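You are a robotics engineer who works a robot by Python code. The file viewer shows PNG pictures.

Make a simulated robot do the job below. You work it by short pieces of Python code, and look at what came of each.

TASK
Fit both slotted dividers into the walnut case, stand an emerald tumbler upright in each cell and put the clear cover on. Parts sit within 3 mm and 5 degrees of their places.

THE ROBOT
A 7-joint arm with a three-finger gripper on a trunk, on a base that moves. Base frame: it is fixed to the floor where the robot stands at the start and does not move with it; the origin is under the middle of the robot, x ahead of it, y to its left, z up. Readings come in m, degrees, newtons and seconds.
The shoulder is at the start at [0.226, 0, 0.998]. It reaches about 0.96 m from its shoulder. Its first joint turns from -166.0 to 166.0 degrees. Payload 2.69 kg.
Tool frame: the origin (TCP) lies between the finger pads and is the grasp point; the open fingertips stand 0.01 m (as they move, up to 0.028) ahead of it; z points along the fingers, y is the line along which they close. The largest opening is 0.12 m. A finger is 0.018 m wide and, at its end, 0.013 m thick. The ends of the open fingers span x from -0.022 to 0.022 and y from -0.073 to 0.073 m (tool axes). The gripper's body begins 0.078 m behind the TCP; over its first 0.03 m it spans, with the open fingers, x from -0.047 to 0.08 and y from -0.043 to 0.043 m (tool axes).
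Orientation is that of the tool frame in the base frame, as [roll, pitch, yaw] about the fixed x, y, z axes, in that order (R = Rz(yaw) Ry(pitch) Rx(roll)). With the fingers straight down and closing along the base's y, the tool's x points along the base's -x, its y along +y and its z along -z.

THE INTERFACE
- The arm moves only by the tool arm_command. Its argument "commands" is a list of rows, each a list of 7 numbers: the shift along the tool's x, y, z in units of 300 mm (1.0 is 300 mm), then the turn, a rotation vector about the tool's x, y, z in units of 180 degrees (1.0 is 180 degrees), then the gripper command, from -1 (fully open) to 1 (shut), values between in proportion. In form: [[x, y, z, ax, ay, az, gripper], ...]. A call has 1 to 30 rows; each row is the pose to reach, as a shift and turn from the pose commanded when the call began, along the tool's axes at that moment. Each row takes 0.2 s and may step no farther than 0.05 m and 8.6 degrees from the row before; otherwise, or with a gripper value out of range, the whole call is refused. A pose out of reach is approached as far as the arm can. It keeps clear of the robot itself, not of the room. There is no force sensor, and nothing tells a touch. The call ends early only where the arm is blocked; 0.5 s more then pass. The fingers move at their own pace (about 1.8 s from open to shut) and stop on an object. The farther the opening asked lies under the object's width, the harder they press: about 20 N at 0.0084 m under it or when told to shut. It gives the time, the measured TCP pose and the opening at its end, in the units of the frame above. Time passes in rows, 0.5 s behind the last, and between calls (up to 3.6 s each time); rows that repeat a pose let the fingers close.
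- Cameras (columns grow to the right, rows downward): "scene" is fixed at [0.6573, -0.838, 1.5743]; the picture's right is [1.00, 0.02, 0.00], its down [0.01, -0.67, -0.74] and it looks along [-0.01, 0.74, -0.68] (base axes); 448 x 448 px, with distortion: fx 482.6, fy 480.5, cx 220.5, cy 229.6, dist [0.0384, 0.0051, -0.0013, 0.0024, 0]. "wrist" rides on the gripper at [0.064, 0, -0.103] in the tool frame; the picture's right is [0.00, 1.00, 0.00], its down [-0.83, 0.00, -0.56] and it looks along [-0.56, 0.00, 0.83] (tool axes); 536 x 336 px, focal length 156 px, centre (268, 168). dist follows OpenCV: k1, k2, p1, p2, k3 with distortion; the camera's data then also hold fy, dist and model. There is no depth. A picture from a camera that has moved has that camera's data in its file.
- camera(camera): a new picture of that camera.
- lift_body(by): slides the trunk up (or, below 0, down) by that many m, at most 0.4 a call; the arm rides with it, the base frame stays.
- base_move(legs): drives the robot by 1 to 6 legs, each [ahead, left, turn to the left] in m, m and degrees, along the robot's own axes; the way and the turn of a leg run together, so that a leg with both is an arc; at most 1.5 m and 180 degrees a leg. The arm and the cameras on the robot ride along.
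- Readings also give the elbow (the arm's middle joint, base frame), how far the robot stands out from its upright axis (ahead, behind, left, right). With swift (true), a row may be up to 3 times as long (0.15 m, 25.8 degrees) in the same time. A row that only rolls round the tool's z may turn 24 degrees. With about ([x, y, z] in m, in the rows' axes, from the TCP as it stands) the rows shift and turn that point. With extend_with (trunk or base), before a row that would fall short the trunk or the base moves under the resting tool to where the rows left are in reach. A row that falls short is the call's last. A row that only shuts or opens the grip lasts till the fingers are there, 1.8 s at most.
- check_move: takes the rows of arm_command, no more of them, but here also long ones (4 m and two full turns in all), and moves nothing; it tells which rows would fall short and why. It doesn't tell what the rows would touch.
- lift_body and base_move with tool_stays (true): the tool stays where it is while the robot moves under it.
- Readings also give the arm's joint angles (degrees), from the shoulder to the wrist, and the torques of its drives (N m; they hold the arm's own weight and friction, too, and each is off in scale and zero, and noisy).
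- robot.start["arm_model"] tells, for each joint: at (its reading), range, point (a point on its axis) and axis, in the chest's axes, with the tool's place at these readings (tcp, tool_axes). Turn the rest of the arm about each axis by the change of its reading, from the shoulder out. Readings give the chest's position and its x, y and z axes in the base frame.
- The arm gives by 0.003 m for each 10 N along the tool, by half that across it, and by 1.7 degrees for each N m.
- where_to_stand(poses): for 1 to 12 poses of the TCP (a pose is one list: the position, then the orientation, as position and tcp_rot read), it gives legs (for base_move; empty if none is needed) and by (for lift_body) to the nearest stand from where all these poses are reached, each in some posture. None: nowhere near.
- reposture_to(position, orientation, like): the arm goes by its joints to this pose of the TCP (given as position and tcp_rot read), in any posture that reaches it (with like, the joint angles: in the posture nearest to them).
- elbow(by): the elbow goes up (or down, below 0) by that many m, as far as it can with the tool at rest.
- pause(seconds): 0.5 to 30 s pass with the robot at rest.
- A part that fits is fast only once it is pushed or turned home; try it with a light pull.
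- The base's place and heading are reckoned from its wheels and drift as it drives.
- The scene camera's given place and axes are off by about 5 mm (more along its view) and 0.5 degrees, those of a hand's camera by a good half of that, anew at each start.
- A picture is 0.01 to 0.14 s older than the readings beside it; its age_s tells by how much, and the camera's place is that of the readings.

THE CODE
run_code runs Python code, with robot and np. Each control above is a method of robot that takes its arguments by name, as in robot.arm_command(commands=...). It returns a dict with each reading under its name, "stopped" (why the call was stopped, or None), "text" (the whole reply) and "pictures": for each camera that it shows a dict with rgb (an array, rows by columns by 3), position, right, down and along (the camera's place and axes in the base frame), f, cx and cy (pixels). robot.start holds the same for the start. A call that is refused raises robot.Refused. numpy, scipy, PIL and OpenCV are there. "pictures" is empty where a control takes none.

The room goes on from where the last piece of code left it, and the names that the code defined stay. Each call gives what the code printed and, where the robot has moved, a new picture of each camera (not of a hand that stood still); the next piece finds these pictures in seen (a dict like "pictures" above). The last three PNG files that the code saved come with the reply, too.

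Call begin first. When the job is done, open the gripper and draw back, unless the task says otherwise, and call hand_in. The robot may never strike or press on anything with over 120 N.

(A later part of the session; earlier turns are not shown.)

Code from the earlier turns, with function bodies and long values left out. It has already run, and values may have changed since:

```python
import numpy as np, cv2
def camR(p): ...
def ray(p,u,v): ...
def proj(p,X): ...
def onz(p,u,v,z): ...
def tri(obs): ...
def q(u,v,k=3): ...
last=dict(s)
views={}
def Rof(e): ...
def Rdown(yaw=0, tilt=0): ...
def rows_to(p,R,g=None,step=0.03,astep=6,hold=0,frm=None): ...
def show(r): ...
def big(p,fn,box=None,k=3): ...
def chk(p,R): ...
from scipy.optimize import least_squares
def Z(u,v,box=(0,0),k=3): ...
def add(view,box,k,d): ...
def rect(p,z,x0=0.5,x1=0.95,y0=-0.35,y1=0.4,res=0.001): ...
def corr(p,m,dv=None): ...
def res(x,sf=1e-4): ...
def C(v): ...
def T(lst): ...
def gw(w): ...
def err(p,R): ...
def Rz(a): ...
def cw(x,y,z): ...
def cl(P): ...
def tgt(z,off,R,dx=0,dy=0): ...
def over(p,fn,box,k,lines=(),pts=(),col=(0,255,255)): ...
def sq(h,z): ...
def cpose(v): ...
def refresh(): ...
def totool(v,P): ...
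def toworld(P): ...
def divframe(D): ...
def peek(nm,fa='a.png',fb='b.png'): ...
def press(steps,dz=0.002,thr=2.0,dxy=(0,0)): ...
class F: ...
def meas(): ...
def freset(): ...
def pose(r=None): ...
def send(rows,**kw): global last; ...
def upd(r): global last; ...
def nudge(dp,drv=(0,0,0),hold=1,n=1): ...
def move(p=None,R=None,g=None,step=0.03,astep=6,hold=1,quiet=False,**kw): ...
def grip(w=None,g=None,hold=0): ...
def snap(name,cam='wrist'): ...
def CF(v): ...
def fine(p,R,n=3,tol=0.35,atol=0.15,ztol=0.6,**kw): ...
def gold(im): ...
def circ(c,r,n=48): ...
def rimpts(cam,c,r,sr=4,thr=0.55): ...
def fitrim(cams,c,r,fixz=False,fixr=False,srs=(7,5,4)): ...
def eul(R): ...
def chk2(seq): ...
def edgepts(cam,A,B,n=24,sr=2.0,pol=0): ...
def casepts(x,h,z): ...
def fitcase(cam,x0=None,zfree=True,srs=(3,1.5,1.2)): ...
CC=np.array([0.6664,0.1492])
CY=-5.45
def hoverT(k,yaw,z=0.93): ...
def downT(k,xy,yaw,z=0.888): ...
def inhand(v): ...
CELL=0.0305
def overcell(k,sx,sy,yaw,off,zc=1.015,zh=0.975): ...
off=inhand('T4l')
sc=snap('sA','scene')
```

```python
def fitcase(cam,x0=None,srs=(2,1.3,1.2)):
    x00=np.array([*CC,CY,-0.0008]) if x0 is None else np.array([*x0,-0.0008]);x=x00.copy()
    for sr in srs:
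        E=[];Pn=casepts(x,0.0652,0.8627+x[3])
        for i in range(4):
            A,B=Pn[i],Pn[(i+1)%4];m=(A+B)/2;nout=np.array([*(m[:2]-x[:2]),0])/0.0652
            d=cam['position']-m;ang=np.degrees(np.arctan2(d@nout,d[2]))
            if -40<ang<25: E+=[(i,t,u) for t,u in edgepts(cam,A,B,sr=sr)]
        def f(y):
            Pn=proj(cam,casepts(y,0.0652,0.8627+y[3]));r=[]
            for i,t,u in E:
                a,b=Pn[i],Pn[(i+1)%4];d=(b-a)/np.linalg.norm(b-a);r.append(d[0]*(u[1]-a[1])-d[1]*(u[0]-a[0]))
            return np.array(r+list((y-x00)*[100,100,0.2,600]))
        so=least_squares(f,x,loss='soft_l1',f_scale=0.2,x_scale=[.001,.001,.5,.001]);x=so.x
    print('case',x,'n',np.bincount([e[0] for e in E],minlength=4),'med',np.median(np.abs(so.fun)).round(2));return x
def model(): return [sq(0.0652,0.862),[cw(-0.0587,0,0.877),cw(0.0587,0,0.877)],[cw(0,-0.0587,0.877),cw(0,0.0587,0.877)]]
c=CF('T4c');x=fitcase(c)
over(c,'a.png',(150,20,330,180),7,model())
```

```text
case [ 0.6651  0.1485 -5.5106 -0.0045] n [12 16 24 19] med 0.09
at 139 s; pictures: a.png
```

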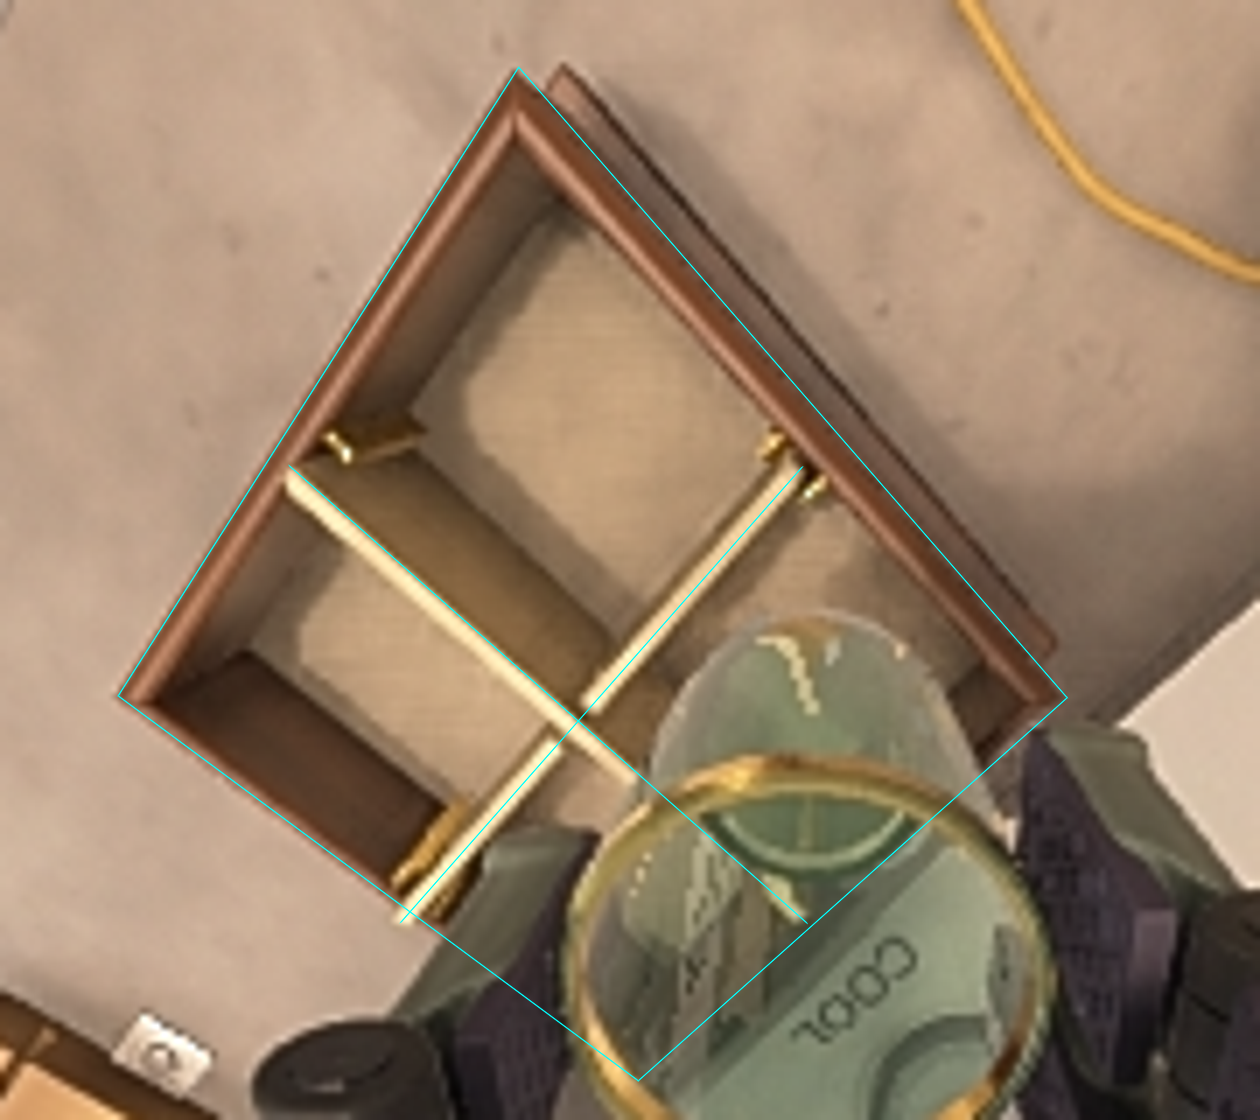

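```python
def celltgt(sx,sy,R,off,z,x=None):
    o=R@np.array([off[0],off[1],0]);cc,cy=(CC,CY) if x is None else (x[:2],x[2])
    return np.array([*(cc+Rz(cy)[:2,:2]@[sx*CELL,sy*CELL]-o[:2]),z])
R=Rdown(CY-45)
move(celltgt(1,1,R,off,0.925)+[-0.0003,-0.0003,0],R,step=0.008)
snap('T4e');c=CF('T4e');x=fitcase(c);inhand('T4e')
over(c,'a.png',(130,10,350,210),6,model())
sc=snap('sA','scene');big(sc,'c.png',(180,110,290,220),9)
```

```text
t 140.7 pos [0.6982, 0.1755, 0.9235] rot [-179.8, -0.2, 129.4] w 0.0513 stop None 
   q [35.6, 107.1, -76.2, 112.3, -68.7, 95.6, -49.4] tq [0.23, 14.97, 9.94, -2.6, 0.05, -0.06, -0.08] elb [0.6051, -0.1697, 1.1106]
case [ 0.667   0.1495 -5.4412  0.0012] n [12  0 24 20] med 0.06
T4e rim in tool [-0.1  0.2  3.5] [38] 0.35
at 141 s; pictures: scene, wrist, a.png, c.png
```

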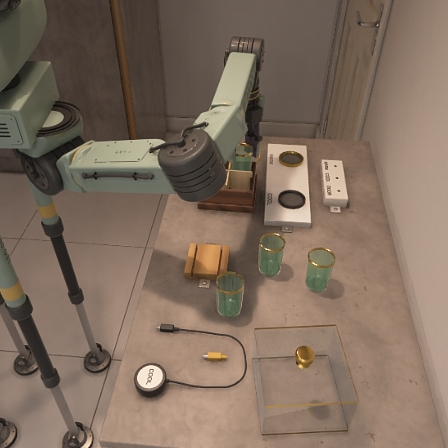

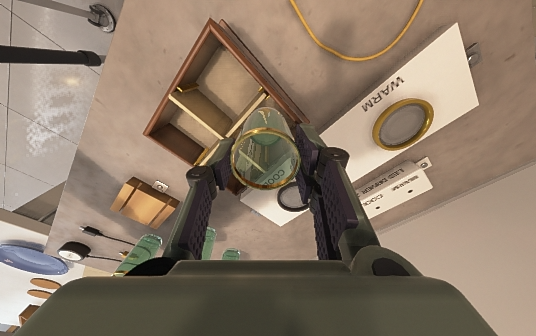

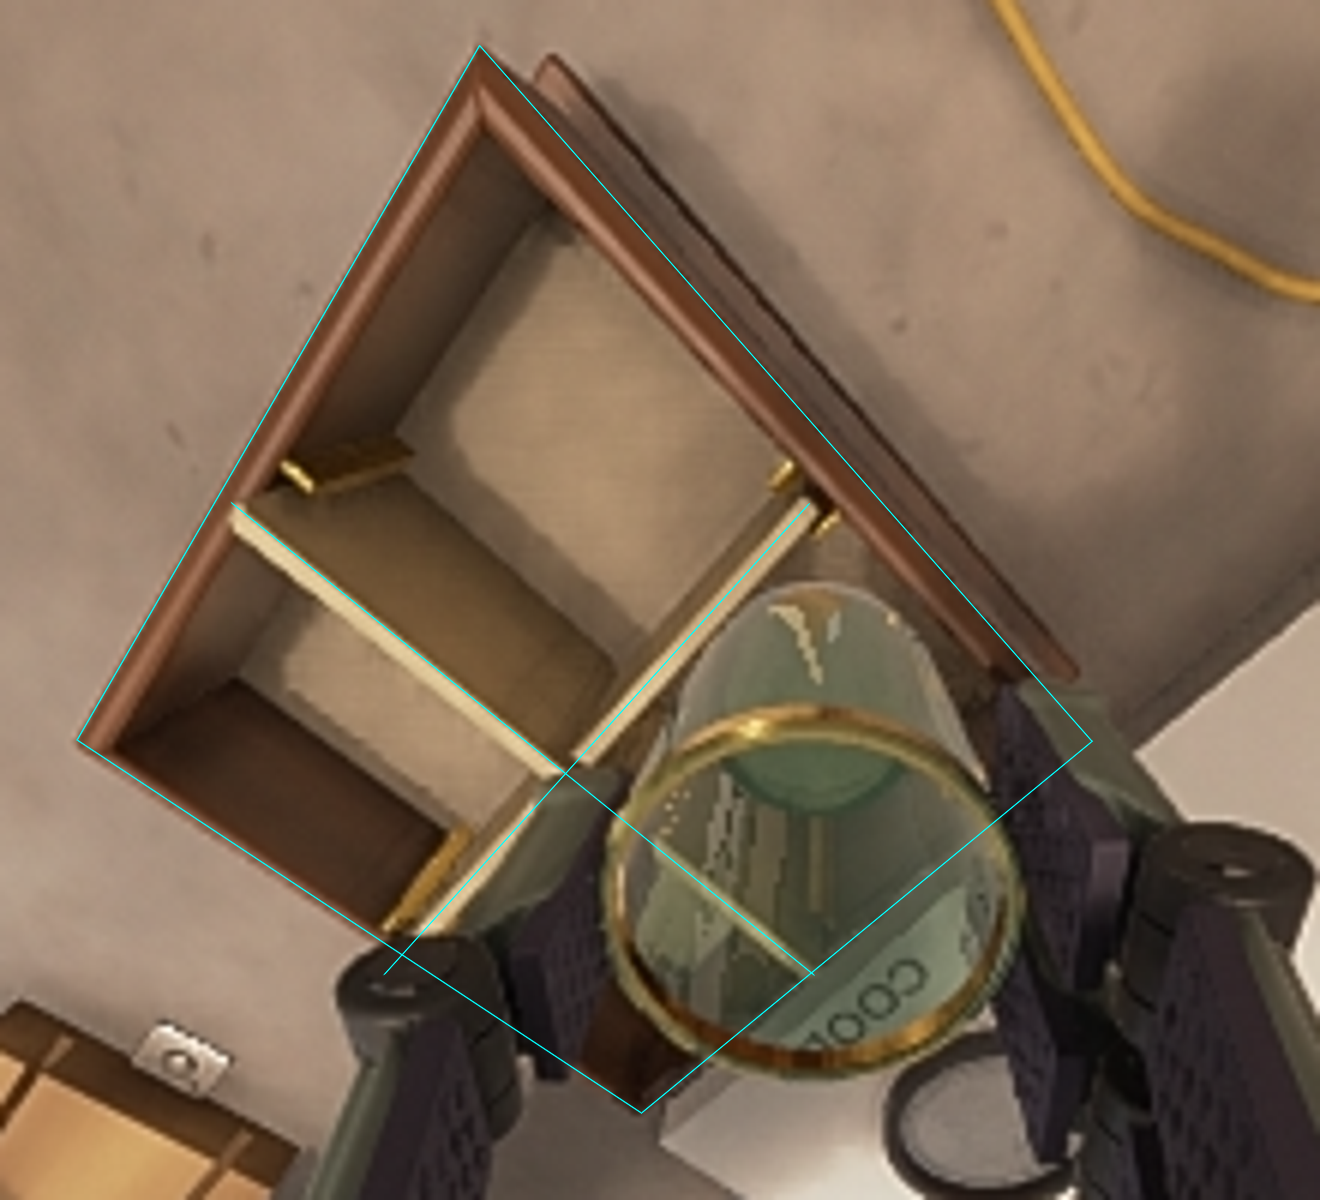

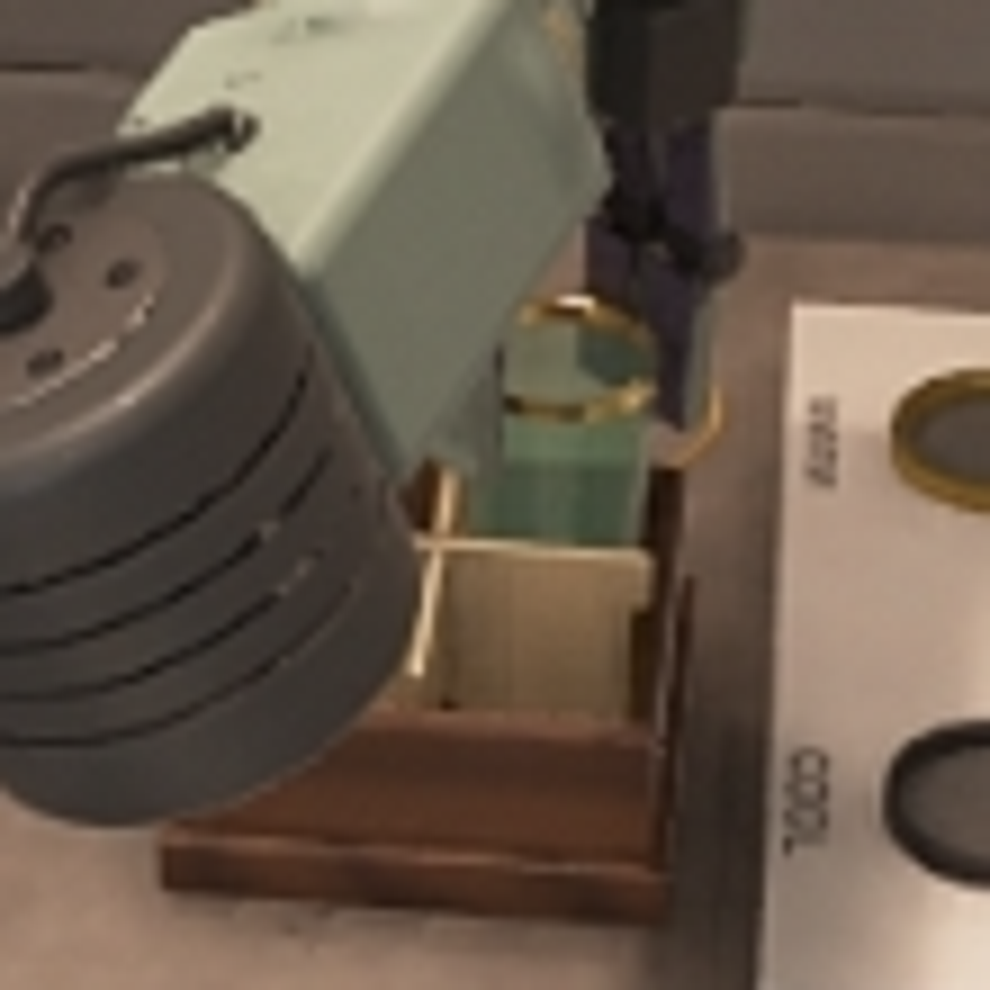

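```python
move(celltgt(1,1,R,off,0.915)+[0.0003,0.0001,0],R,step=0.004,quiet=True)
press(6,0.0012,thr=1.2)
snap('T4f');inhand('T4f');print(cl(pose()[0]))
```

```text
start [ 0.18 14.85  9.53 -1.91 -0.03 -0.06 -0.05] 0.9152
0 z 0.9136 0.9139 dtq [ 0.17 -0.31  0.62 -0.25  0.02 -0.08 -0.09] None
1 z 0.9135 0.9131 dtq [-0.16  0.08  0.08 -0.36 -0.04 -0.03 -0.05] None
2 z 0.9116 0.9119 dtq [-0.1  -0.01  0.29  0.27  0.01  0.02  0.  ] None
3 z 0.9112 0.9108 dtq [-0.06 -0.01 -0.01  0.23  0.   -0.05 -0.03] None
4 z 0.9111 0.9098 dtq [-0.2  -1.24 -2.31  0.49 -0.13 -0.05 -0.02] None
contact
T4f rim in tool [0.3 0.2 3. ] [38] 0.42
[0.0314 0.0304 0.9098]
at 144 s; pictures: scene, wrist
```

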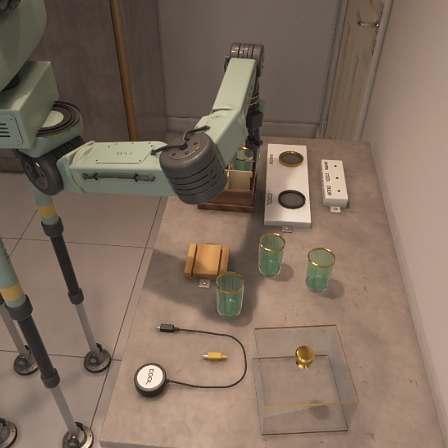

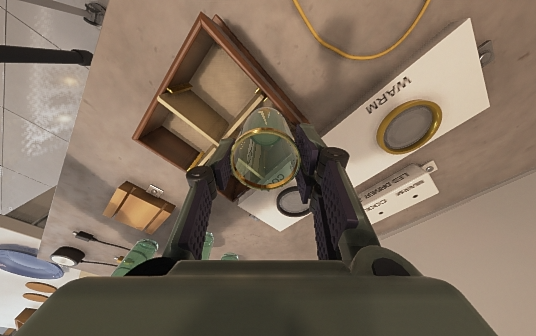

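```python
def letgo(k):
    nudge([0,0,0.0008]);grip(0.062,hold=2)
    nudge([0,0,0.045],n=6);snap(f'T{k}r');c=CF(f'T{k}r')
    x=fitcase(c);p0=pose()[0]
    x_,n_,e_=fitrim([c],[p0[0],p0[1],0.908],0.0254,fixz=True);print('placed at',cl(x_[:3]),x_[3],n_,e_)
    over(c,'b.png',(130,10,350,210),5,model()+[circ(x_[:3],x_[3])])
    nudge([0,0,0.025],n=2)
letgo(4)
t=hoverT(3,CY-135)
```

```text
grip 0.0618 [0.6999, 0.1761, 0.9086] None
case [ 0.6664  0.1489 -5.5624 -0.0036] n [15 16 24 23] med 0.07
placed at [0.0319 0.0306 0.908 ] 0.025727785956145298 [29] 0.54
at [ 0.851  -0.1591  0.9299] err [ 0.3 -0.1  0.1] [-0.11 -0.12  0.14] it 1 w 0.0795 None
fix r [ 0.8535 -0.1602  0.887   0.0257] [46] 0.23
fix z [ 0.8531 -0.1605  0.886   0.0259] [46] 0.23
at 153 s; pictures: scene, wrist, b.png, a.png
```

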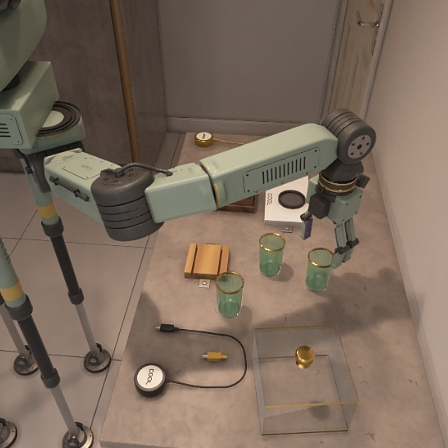

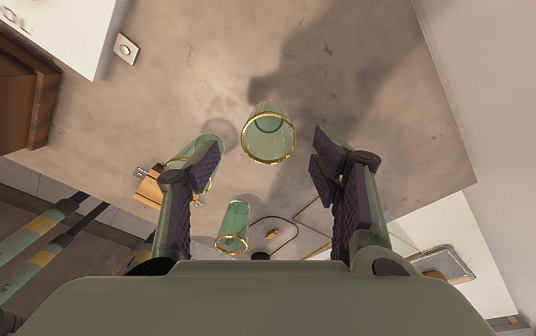

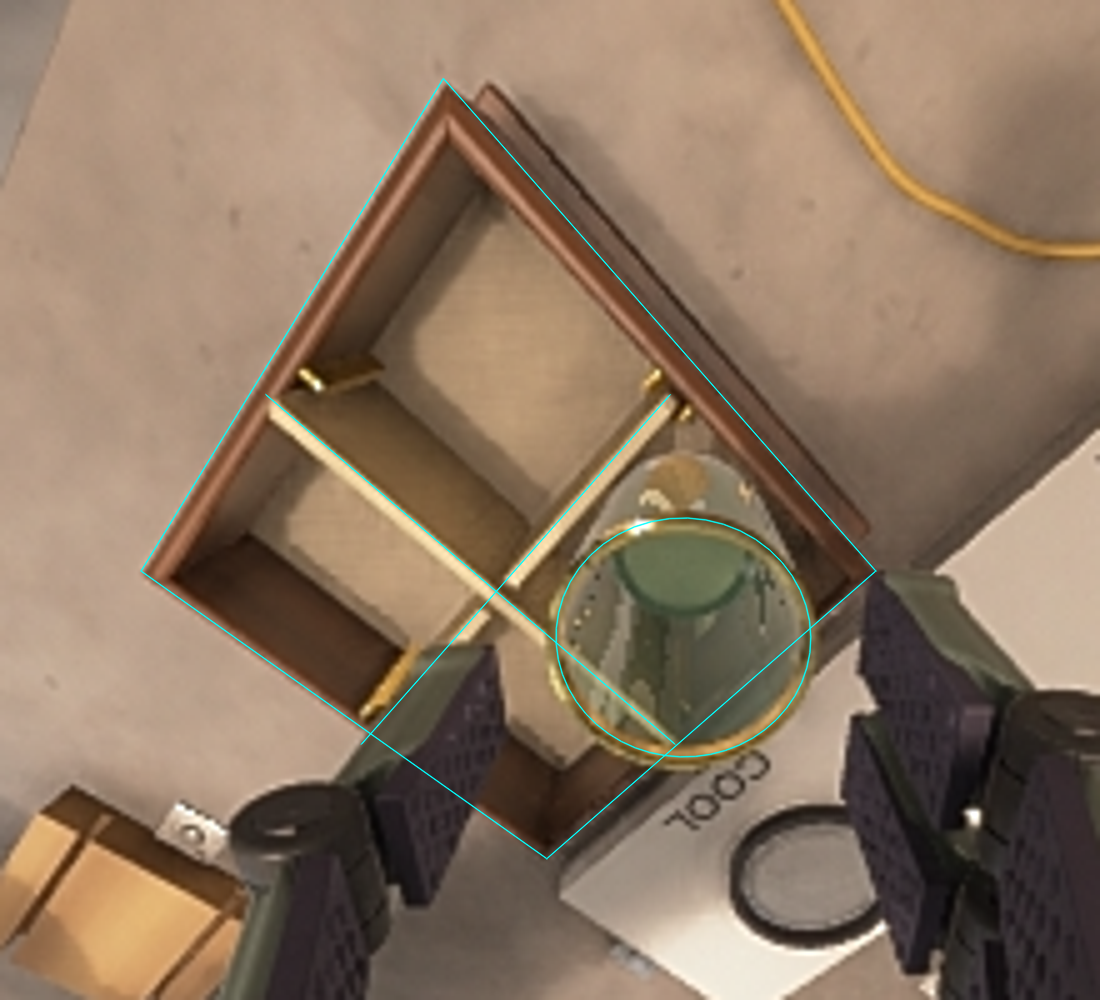

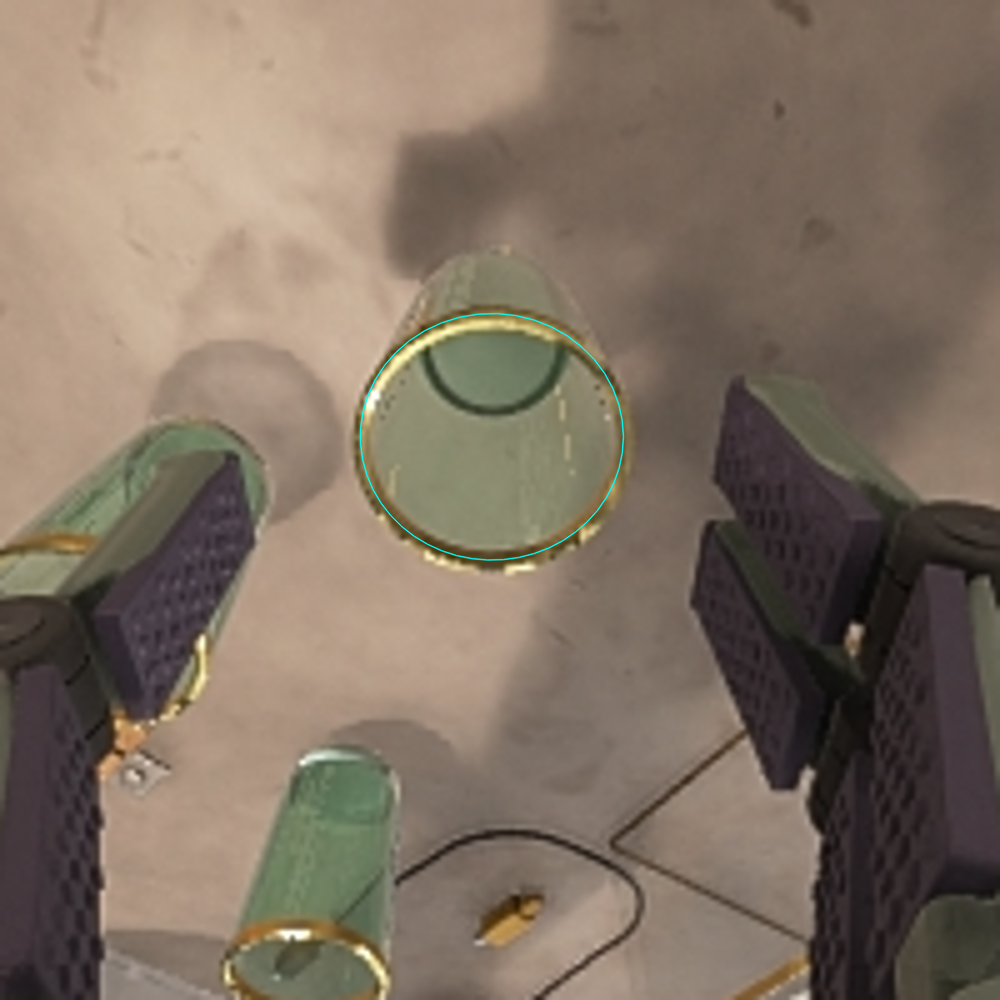

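```python
def pickT(k,xy,yaw):
    t=downT(k,xy,yaw);e=t[:2]-pose()[0][:2]
    if np.linalg.norm(e)>0.0007: nudge([*e,0])
    grip(0.06);grip(0.0447,hold=3);snap(f'T{k}g');inhand(f'T{k}g')
    nudge([0,0,0.02],n=4);snap(f'T{k}l');off=inhand(f'T{k}l');show(last)
    big(views[f'T{k}l'],'b.png',(215,90,315,200),7);return off
off=pickT(3,[0.853,-0.1605],CY-135)
```

```text
at [ 0.853  -0.1604  0.8882] err [ 0.  -0.1 -0.2] [-0.05  0.08 -0.05] it 1 w 0.0795 None
two views [ 0.8514 -0.1619  0.8809  0.0268] [46, 43] 0.28
fix z [ 0.8536 -0.1601  0.8855  0.0257] [43] 0.28 tool [0.7 0.2 2.7]
grip 0.0596 [0.8536, -0.1607, 0.8889] None
grip 0.0518 [0.8536, -0.1605, 0.889] None
T3g rim in tool [0.6 0.4 1.8] [41] 0.35
T3l rim in tool [0.6 0.4 1.9] [42] 0.42
t 158.9 pos [0.8539, -0.1607, 0.9083] rot [-180.0, -0.1, 39.7] w 0.0518 stop None 
   q [59.0, 106.9, -87.2, 82.1, -73.6, 95.0, -15.5] tq [-0.26, 20.58, 11.18, -1.85, 0.14, 0.06, -0.12] elb [0.5114, -0.2772, 1.1009]
at 159 s; pictures: scene, wrist, b.png
```

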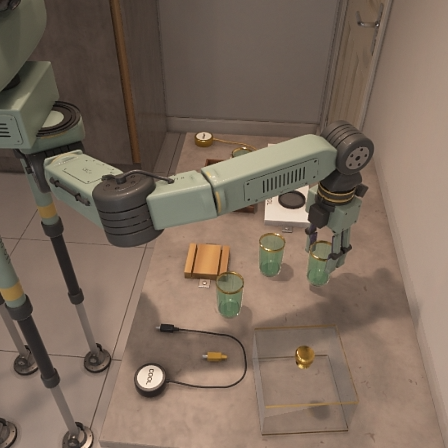

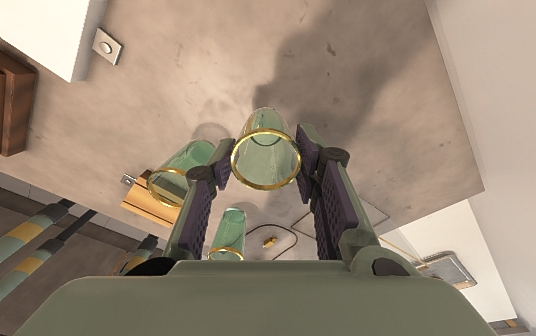

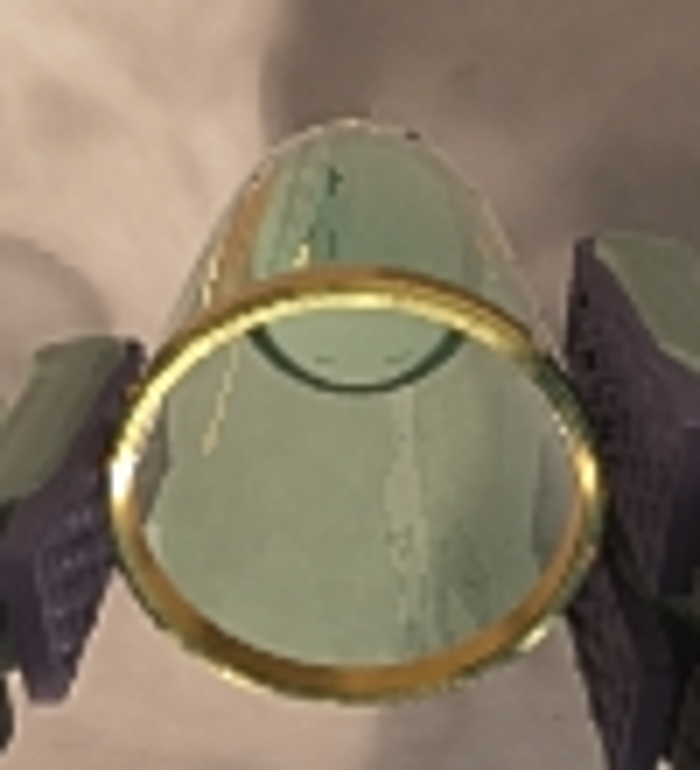

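```python
def toCell(k,sx,sy,yaw,off,zc=1.02):
    p0,R0=pose();move([p0[0],p0[1],zc],R0,step=0.02,quiet=True)
    R=Rdown(yaw)
    fine(celltgt(sx,sy,R,off,zc),R,step=0.02,astep=5)
    fine(celltgt(sx,sy,R,off,0.975),R,step=0.012)
    snap(f'T{k}c');c=CF(f'T{k}c');x=fitcase(c);inhand(f'T{k}c')
    if np.linalg.norm(x[:2]-CC)<0.002:
        fine(celltgt(sx,sy,R,off,0.928),R,step=0.008)
        snap(f'T{k}e');c=CF(f'T{k}e');x=fitcase(c);inhand(f'T{k}e')
    over(c,'a.png',(130,10,350,210),6,model());return x
off=np.array([0.0002,0.0003,0])
x=toCell(3,1,-1,CY-135,off);show(last)
```

```text
at [0.6935 0.1162 1.0196] err [-0.  -0.2  0.4] [-0.02 -0.01 -0.04] it 2 w 0.0518 None
at [0.6933 0.1162 0.9752] err [ 0.2 -0.1 -0.2] [ 0.   -0.04 -0.05] it 0 w 0.0518 None
case [ 0.6671  0.1488 -5.7011 -0.0009] n [24 16  4 22] med 0.07
T3c rim in tool [0.6 0.5 1.9] [39] 0.39
at [0.6933 0.1158 0.9278] err [0.3 0.2 0.2] [ 0.01 -0.06 -0.06] it 0 w 0.0518 None
case [ 0.6668  0.1495 -5.583  -0.0015] n [22 15  0 16] med 0.14
T3e rim in tool [0.7 0.7 1.9] [35] 0.32
t 168.5 pos [0.6928, 0.115, 0.9275] rot [-179.9, 0.1, 39.7] w 0.0518 stop None 
   q [46.1, 108.7, -74.8, 117.0, -66.5, 94.4, 34.7] tq [0.41, 14.41, 9.56, -2.45, -0.05, -0.05, -0.1] elb [0.5611, -0.2136, 1.123]
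at 169 s; pictures: scene, wrist, a.png
```

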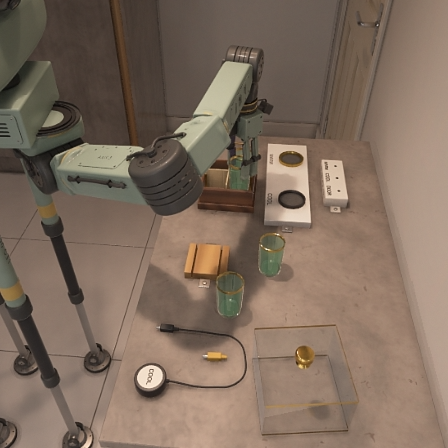

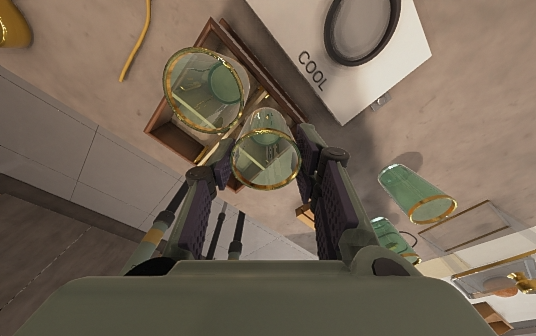

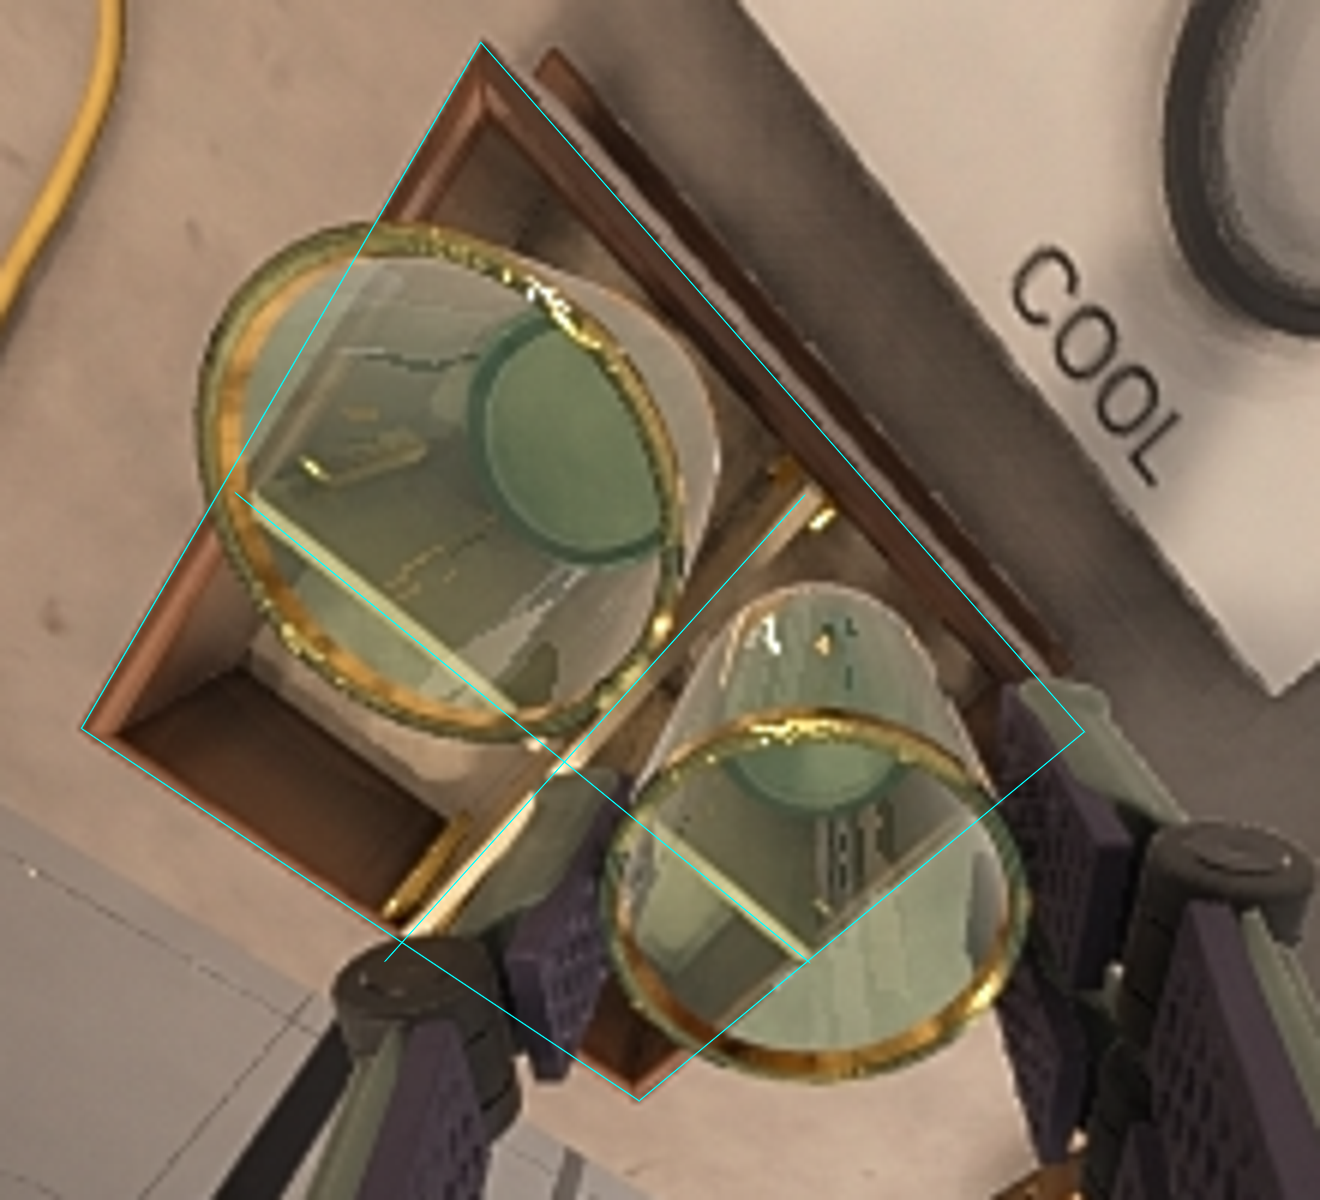

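```python
def setdown(k,sx,sy,yaw,off,d=(0,0)):
    R=Rdown(yaw)
    move(celltgt(sx,sy,R,off,0.9145)+[d[0],d[1],0],R,step=0.004,quiet=True)
    press(6,0.0012,thr=1.2)
    snap(f'T{k}f');inhand(f'T{k}f');print(cl(pose()[0]))
setdown(3,1,-1,CY-135,off,(0.0002,0))
assert abs(last['position'][2]-0.911)<0.0025
letgo(3)
t=hoverT(2,CY-225)
```

```text
start [ 0.89 13.81  9.47 -1.87 -0.06 -0.08 -0.06] 0.9147
0 z 0.9134 0.9134 dtq [-1.07  0.92 -0.07 -0.78  0.    0.09 -0.04] None
1 z 0.9117 0.912 dtq [-0.77  0.32 -0.1   0.11 -0.05 -0.01 -0.01] None
2 z 0.9109 0.9109 dtq [-1.27  0.4  -0.13 -0.28  0.12  0.19 -0.02] None
3 z 0.9108 0.91 dtq [-0.91 -0.48 -1.47  0.37 -0.05  0.    0.04] None
contact
T3f rim in tool [0.9 0.8 1.7] [35] 0.45
[ 0.0308 -0.0302  0.91  ]
grip 0.0624 [0.6943, 0.1169, 0.9108] None
case [ 0.6669  0.1496 -5.4881 -0.003 ] n [24 13 17 20] med 0.14
placed at [ 0.0309 -0.0302  0.908 ] 0.0258070234811239 [30] 0.51
at [ 0.7566 -0.1179  0.9303] err [ 0.2  0.  -0.3] [-0.   -0.01  0.01] it 2 w 0.0804 None
fix r [ 0.7579 -0.1189  0.8851  0.0257] [41] 0.34
fix z [ 0.7581 -0.1192  0.886   0.0255] [41] 0.34
at 182 s; pictures: scene, wrist, b.png, a.png
```

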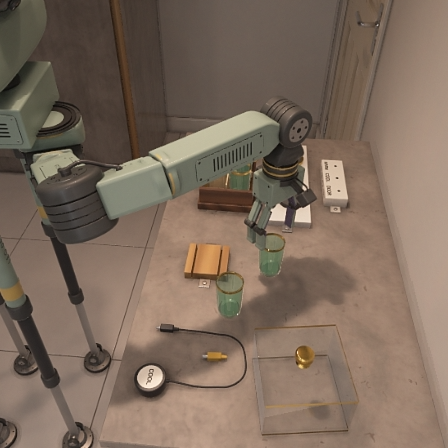

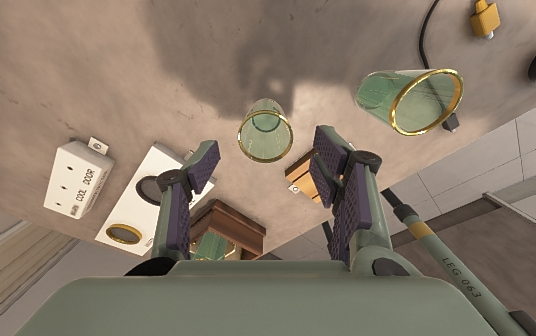

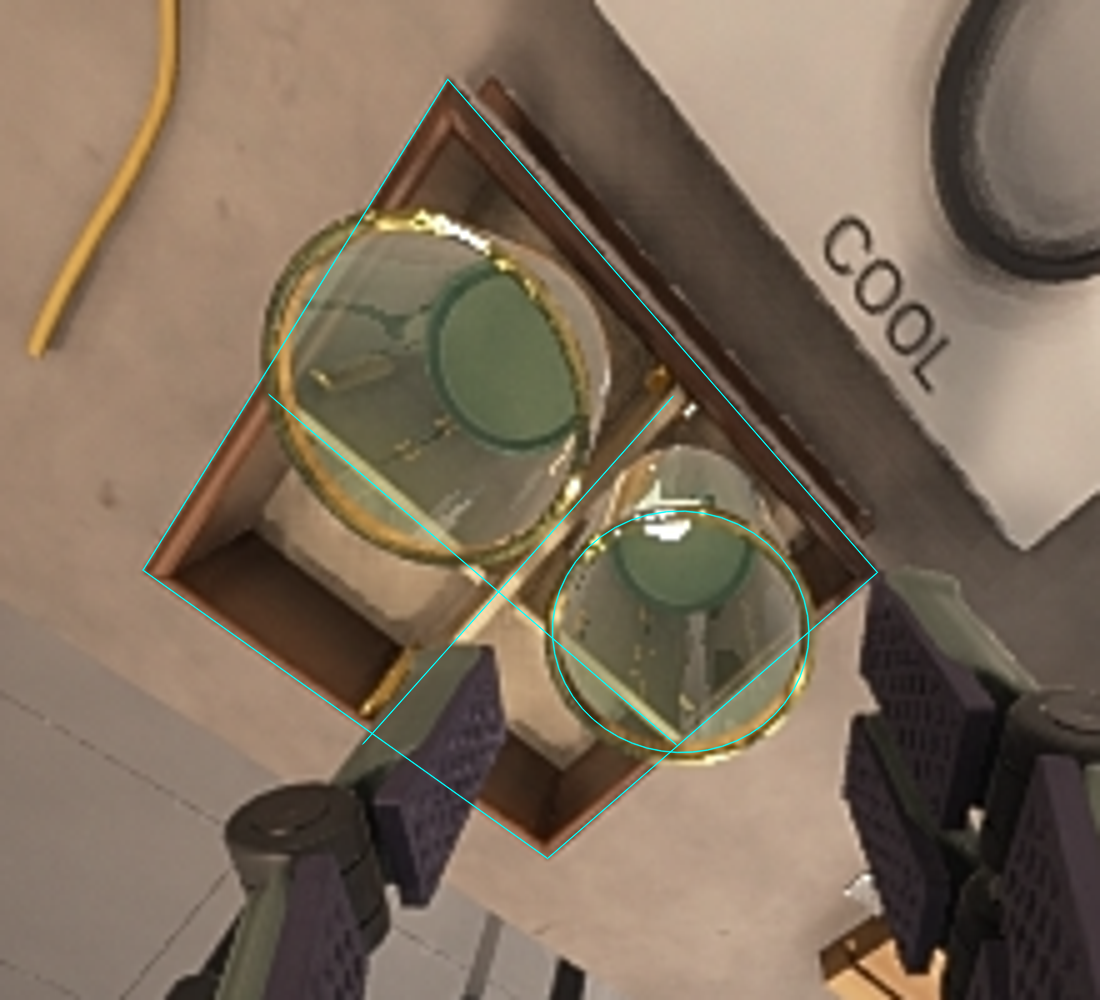

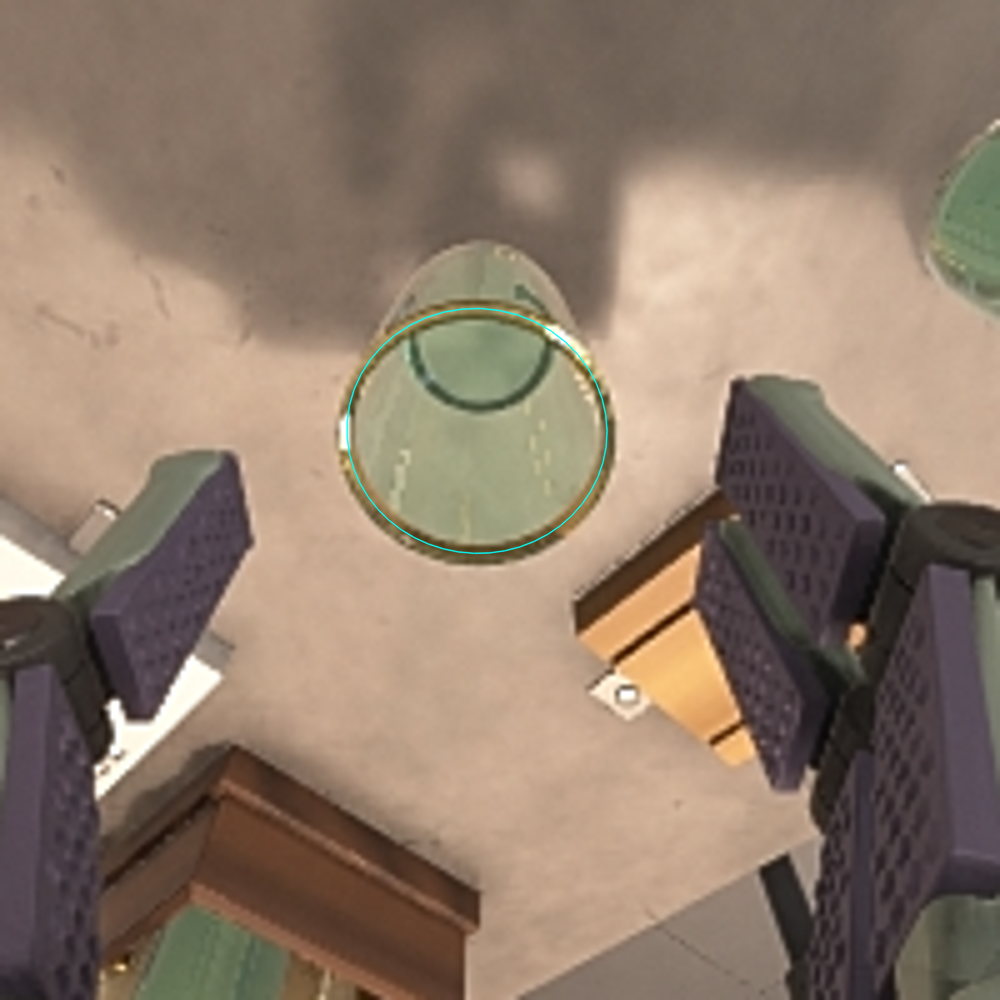

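```python
off=pickT(2,[0.758,-0.119],CY-225)
assert 0.050<last['grip_width']<0.053 and np.abs(off[:2]).max()<0.002
off=np.array([off[0]-(0.003-off[2])*0.4,off[1],0]);print(off)
x=toCell(2,-1,-1,CY-225,off);show(last)
```

```text
at [ 0.7579 -0.119   0.8879] err [0.1 0.  0.1] [-0.04 -0.06 -0.04] it 0 w 0.0804 None
two views [ 0.7588 -0.1197  0.888   0.0251] [41, 39] 0.36
fix z [ 0.758  -0.1183  0.8855  0.0257] [40] 0.29 tool [-0.5 -0.6  2.4]
grip 0.0605 [0.7585, -0.1191, 0.8878] None
grip 0.0524 [0.7584, -0.1192, 0.8879] None
T2g rim in tool [0.3 0.3 1.2] [39] 0.36
T2l rim in tool [0.2 0.3 1.3] [36] 0.33
t 187.3 pos [0.759, -0.1187, 0.9058] rot [179.7, -0.4, -50.6] w 0.0524 stop None 
   q [70.7, 110.4, -83.1, 106.1, -68.9, 91.0, 87.2] tq [0.04, 16.0, 9.85, -1.82, 0.12, 0.08, -0.13] elb [0.4517, -0.3051, 1.1252]
[-0.0005  0.0003  0.    ]
at [0.6336 0.1216 1.0202] err [ 0.  -0.1 -0.2] [-0.1   0.06  0.02] it 1 w 0.0524 None
at [0.6337 0.1218 0.9747] err [-0.  -0.2  0.3] [0.14 0.03 0.05] it 1 w 0.0524 None
case [ 0.6652  0.1487 -4.9386 -0.0012] n [15 15 20 15] med 0.31
T2c rim in tool [0.3 0.2 1.3] [38] 0.3
at [0.6338 0.1217 0.9282] err [-0.1 -0.1 -0.2] [-0.03  0.02 -0.  ] it 2 w 0.0524 None
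case [ 0.6659  0.148  -5.216  -0.0018] n [12 22 19  0] med 0.24
T2e rim in tool [0.4 0.4 1.3] [34] 0.27
t 197.1 pos [0.6346, 0.122, 0.9282] rot [-179.9, 0.0, -50.4] w 0.0524 stop None 
   q [49.4, 111.2, -71.2, 126.5, -62.1, 91.3, 131.6] tq [0.21, 12.65, 9.04, -2.96, 0.16, 0.15, -0.16] elb [0.547, -0.2302, 1.1378]
at 197 s; pictures: scene, wrist, b.png, a.png
```

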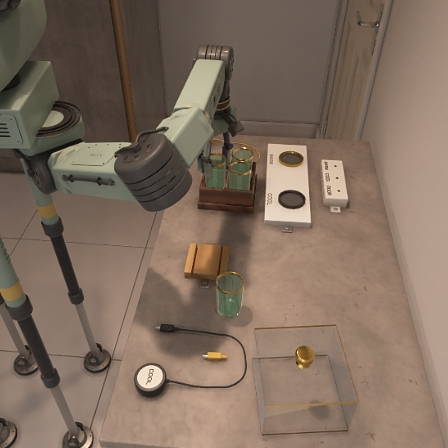

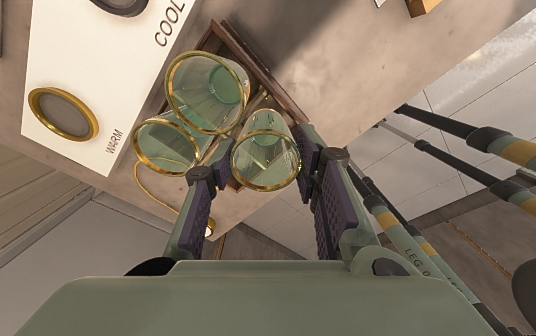

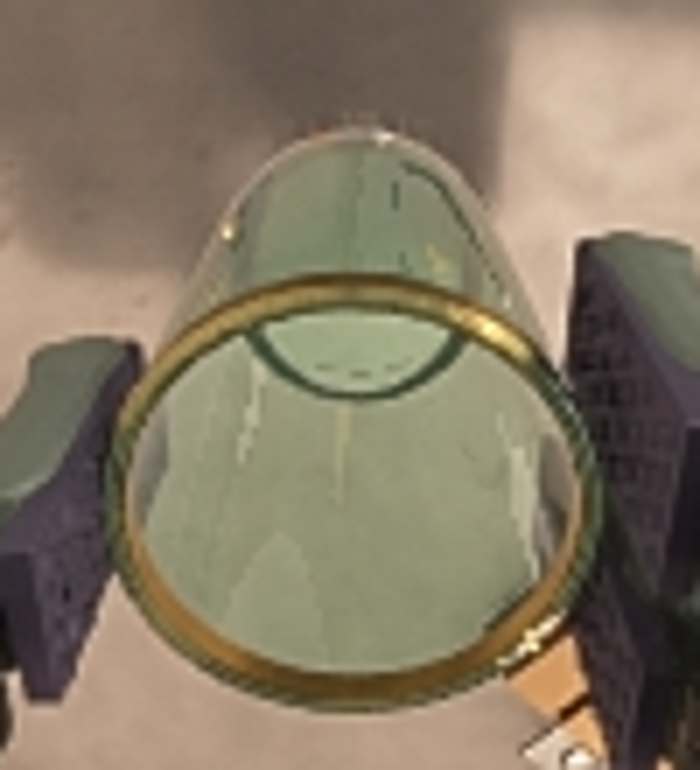

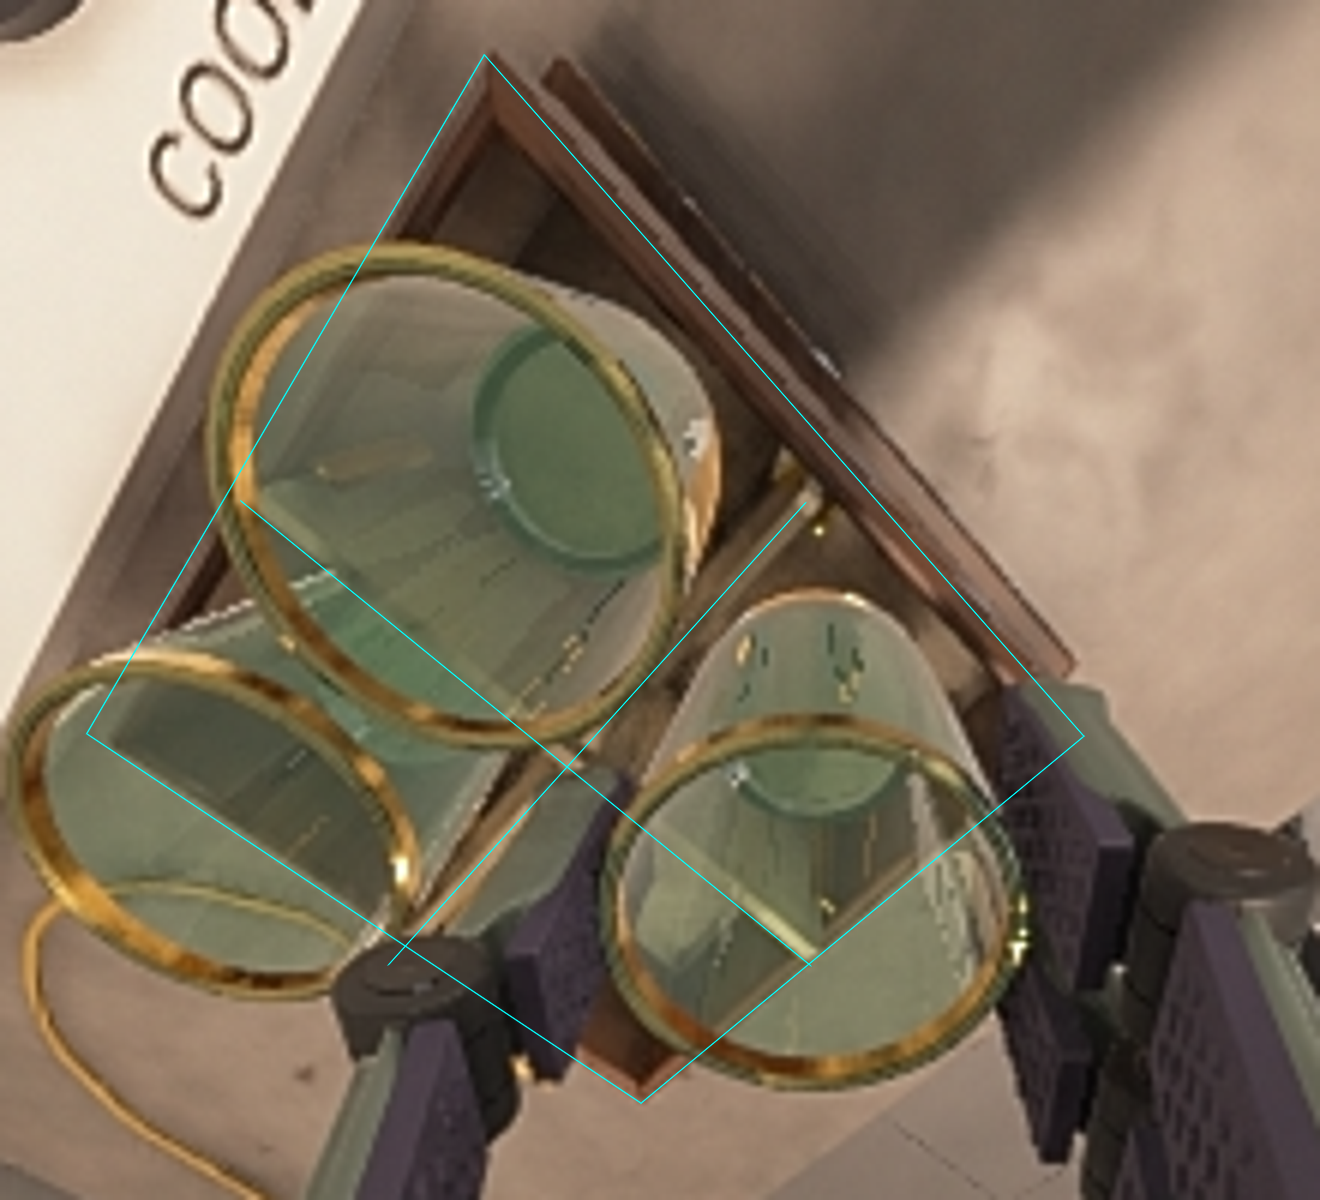

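```python
setdown(2,-1,-1,CY-225,off,(-0.0003,-0.0008))
assert abs(last['position'][2]-0.9105)<0.003
letgo(2)
# turn back the long way round, high above everything
move([0.68,0.05,1.0],Rdown(CY-135),quiet=True)
move([0.68,-0.10,1.0],Rdown(CY-45),quiet=True);show(last)
t=hoverT(1,CY)
```

```text
start [ 0.24 12.45  8.74 -3.41  0.01  0.07 -0.09] 0.9145
0 z 0.9145 0.9137 dtq [ 0.5  -0.23 -0.31  0.46 -0.01 -0.12 -0.01] None
1 z 0.9124 0.9123 dtq [ 0.13 -0.27 -0.08  0.58  0.01 -0.13  0.  ] None
2 z 0.9096 0.9109 dtq [ 0.01 -0.31 -0.15  0.22  0.03 -0.1   0.02] None
3 z 0.9095 0.9097 dtq [-0.51 -0.48 -0.34  0.61 -0.03 -0.1  -0.07] None
4 z 0.9092 0.9087 dtq [-0.59 -0.32 -1.38  0.83  0.06 -0.14  0.01] None
5 z 0.9091 0.9079 dtq [-0.16 -0.7  -2.69  1.84 -0.16 -0.02  0.  ] None
contact
T2f rim in tool [0.4 0.4 1.3] [35] 0.48
[-0.0302 -0.031   0.9079]
grip 0.0615 [0.6333, 0.1198, 0.9081] None
case [ 0.6658  0.1479 -5.1622 -0.0008] n [11 21 19  9] med 0.14
placed at [-0.0316 -0.0313  0.908 ] 0.02595926793088537 [26] 0.57
t 211.8 pos [0.6796, -0.0993, 1.0014] rot [180.0, 0.2, 129.3] w 0.0615 stop None 
   q [75.7, 106.8, -62.6, 113.1, -62.8, 107.0, -83.5] tq [-0.23, 13.86, 9.11, -2.72, 0.04, 0.08, -0.13] elb [0.4235, -0.322, 1.1172]
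at [ 0.6697 -0.2304  0.9299] err [-0.3 -0.2  0.1] [-0.04 -0.04  0.  ] it 1 w 0.0793 None
fix r [ 0.6697 -0.2312  0.8852  0.0257] [44] 0.32
fix z [ 0.6694 -0.2312  0.886   0.0256] [44] 0.32
at 216 s; pictures: scene, wrist, b.png, a.png
```

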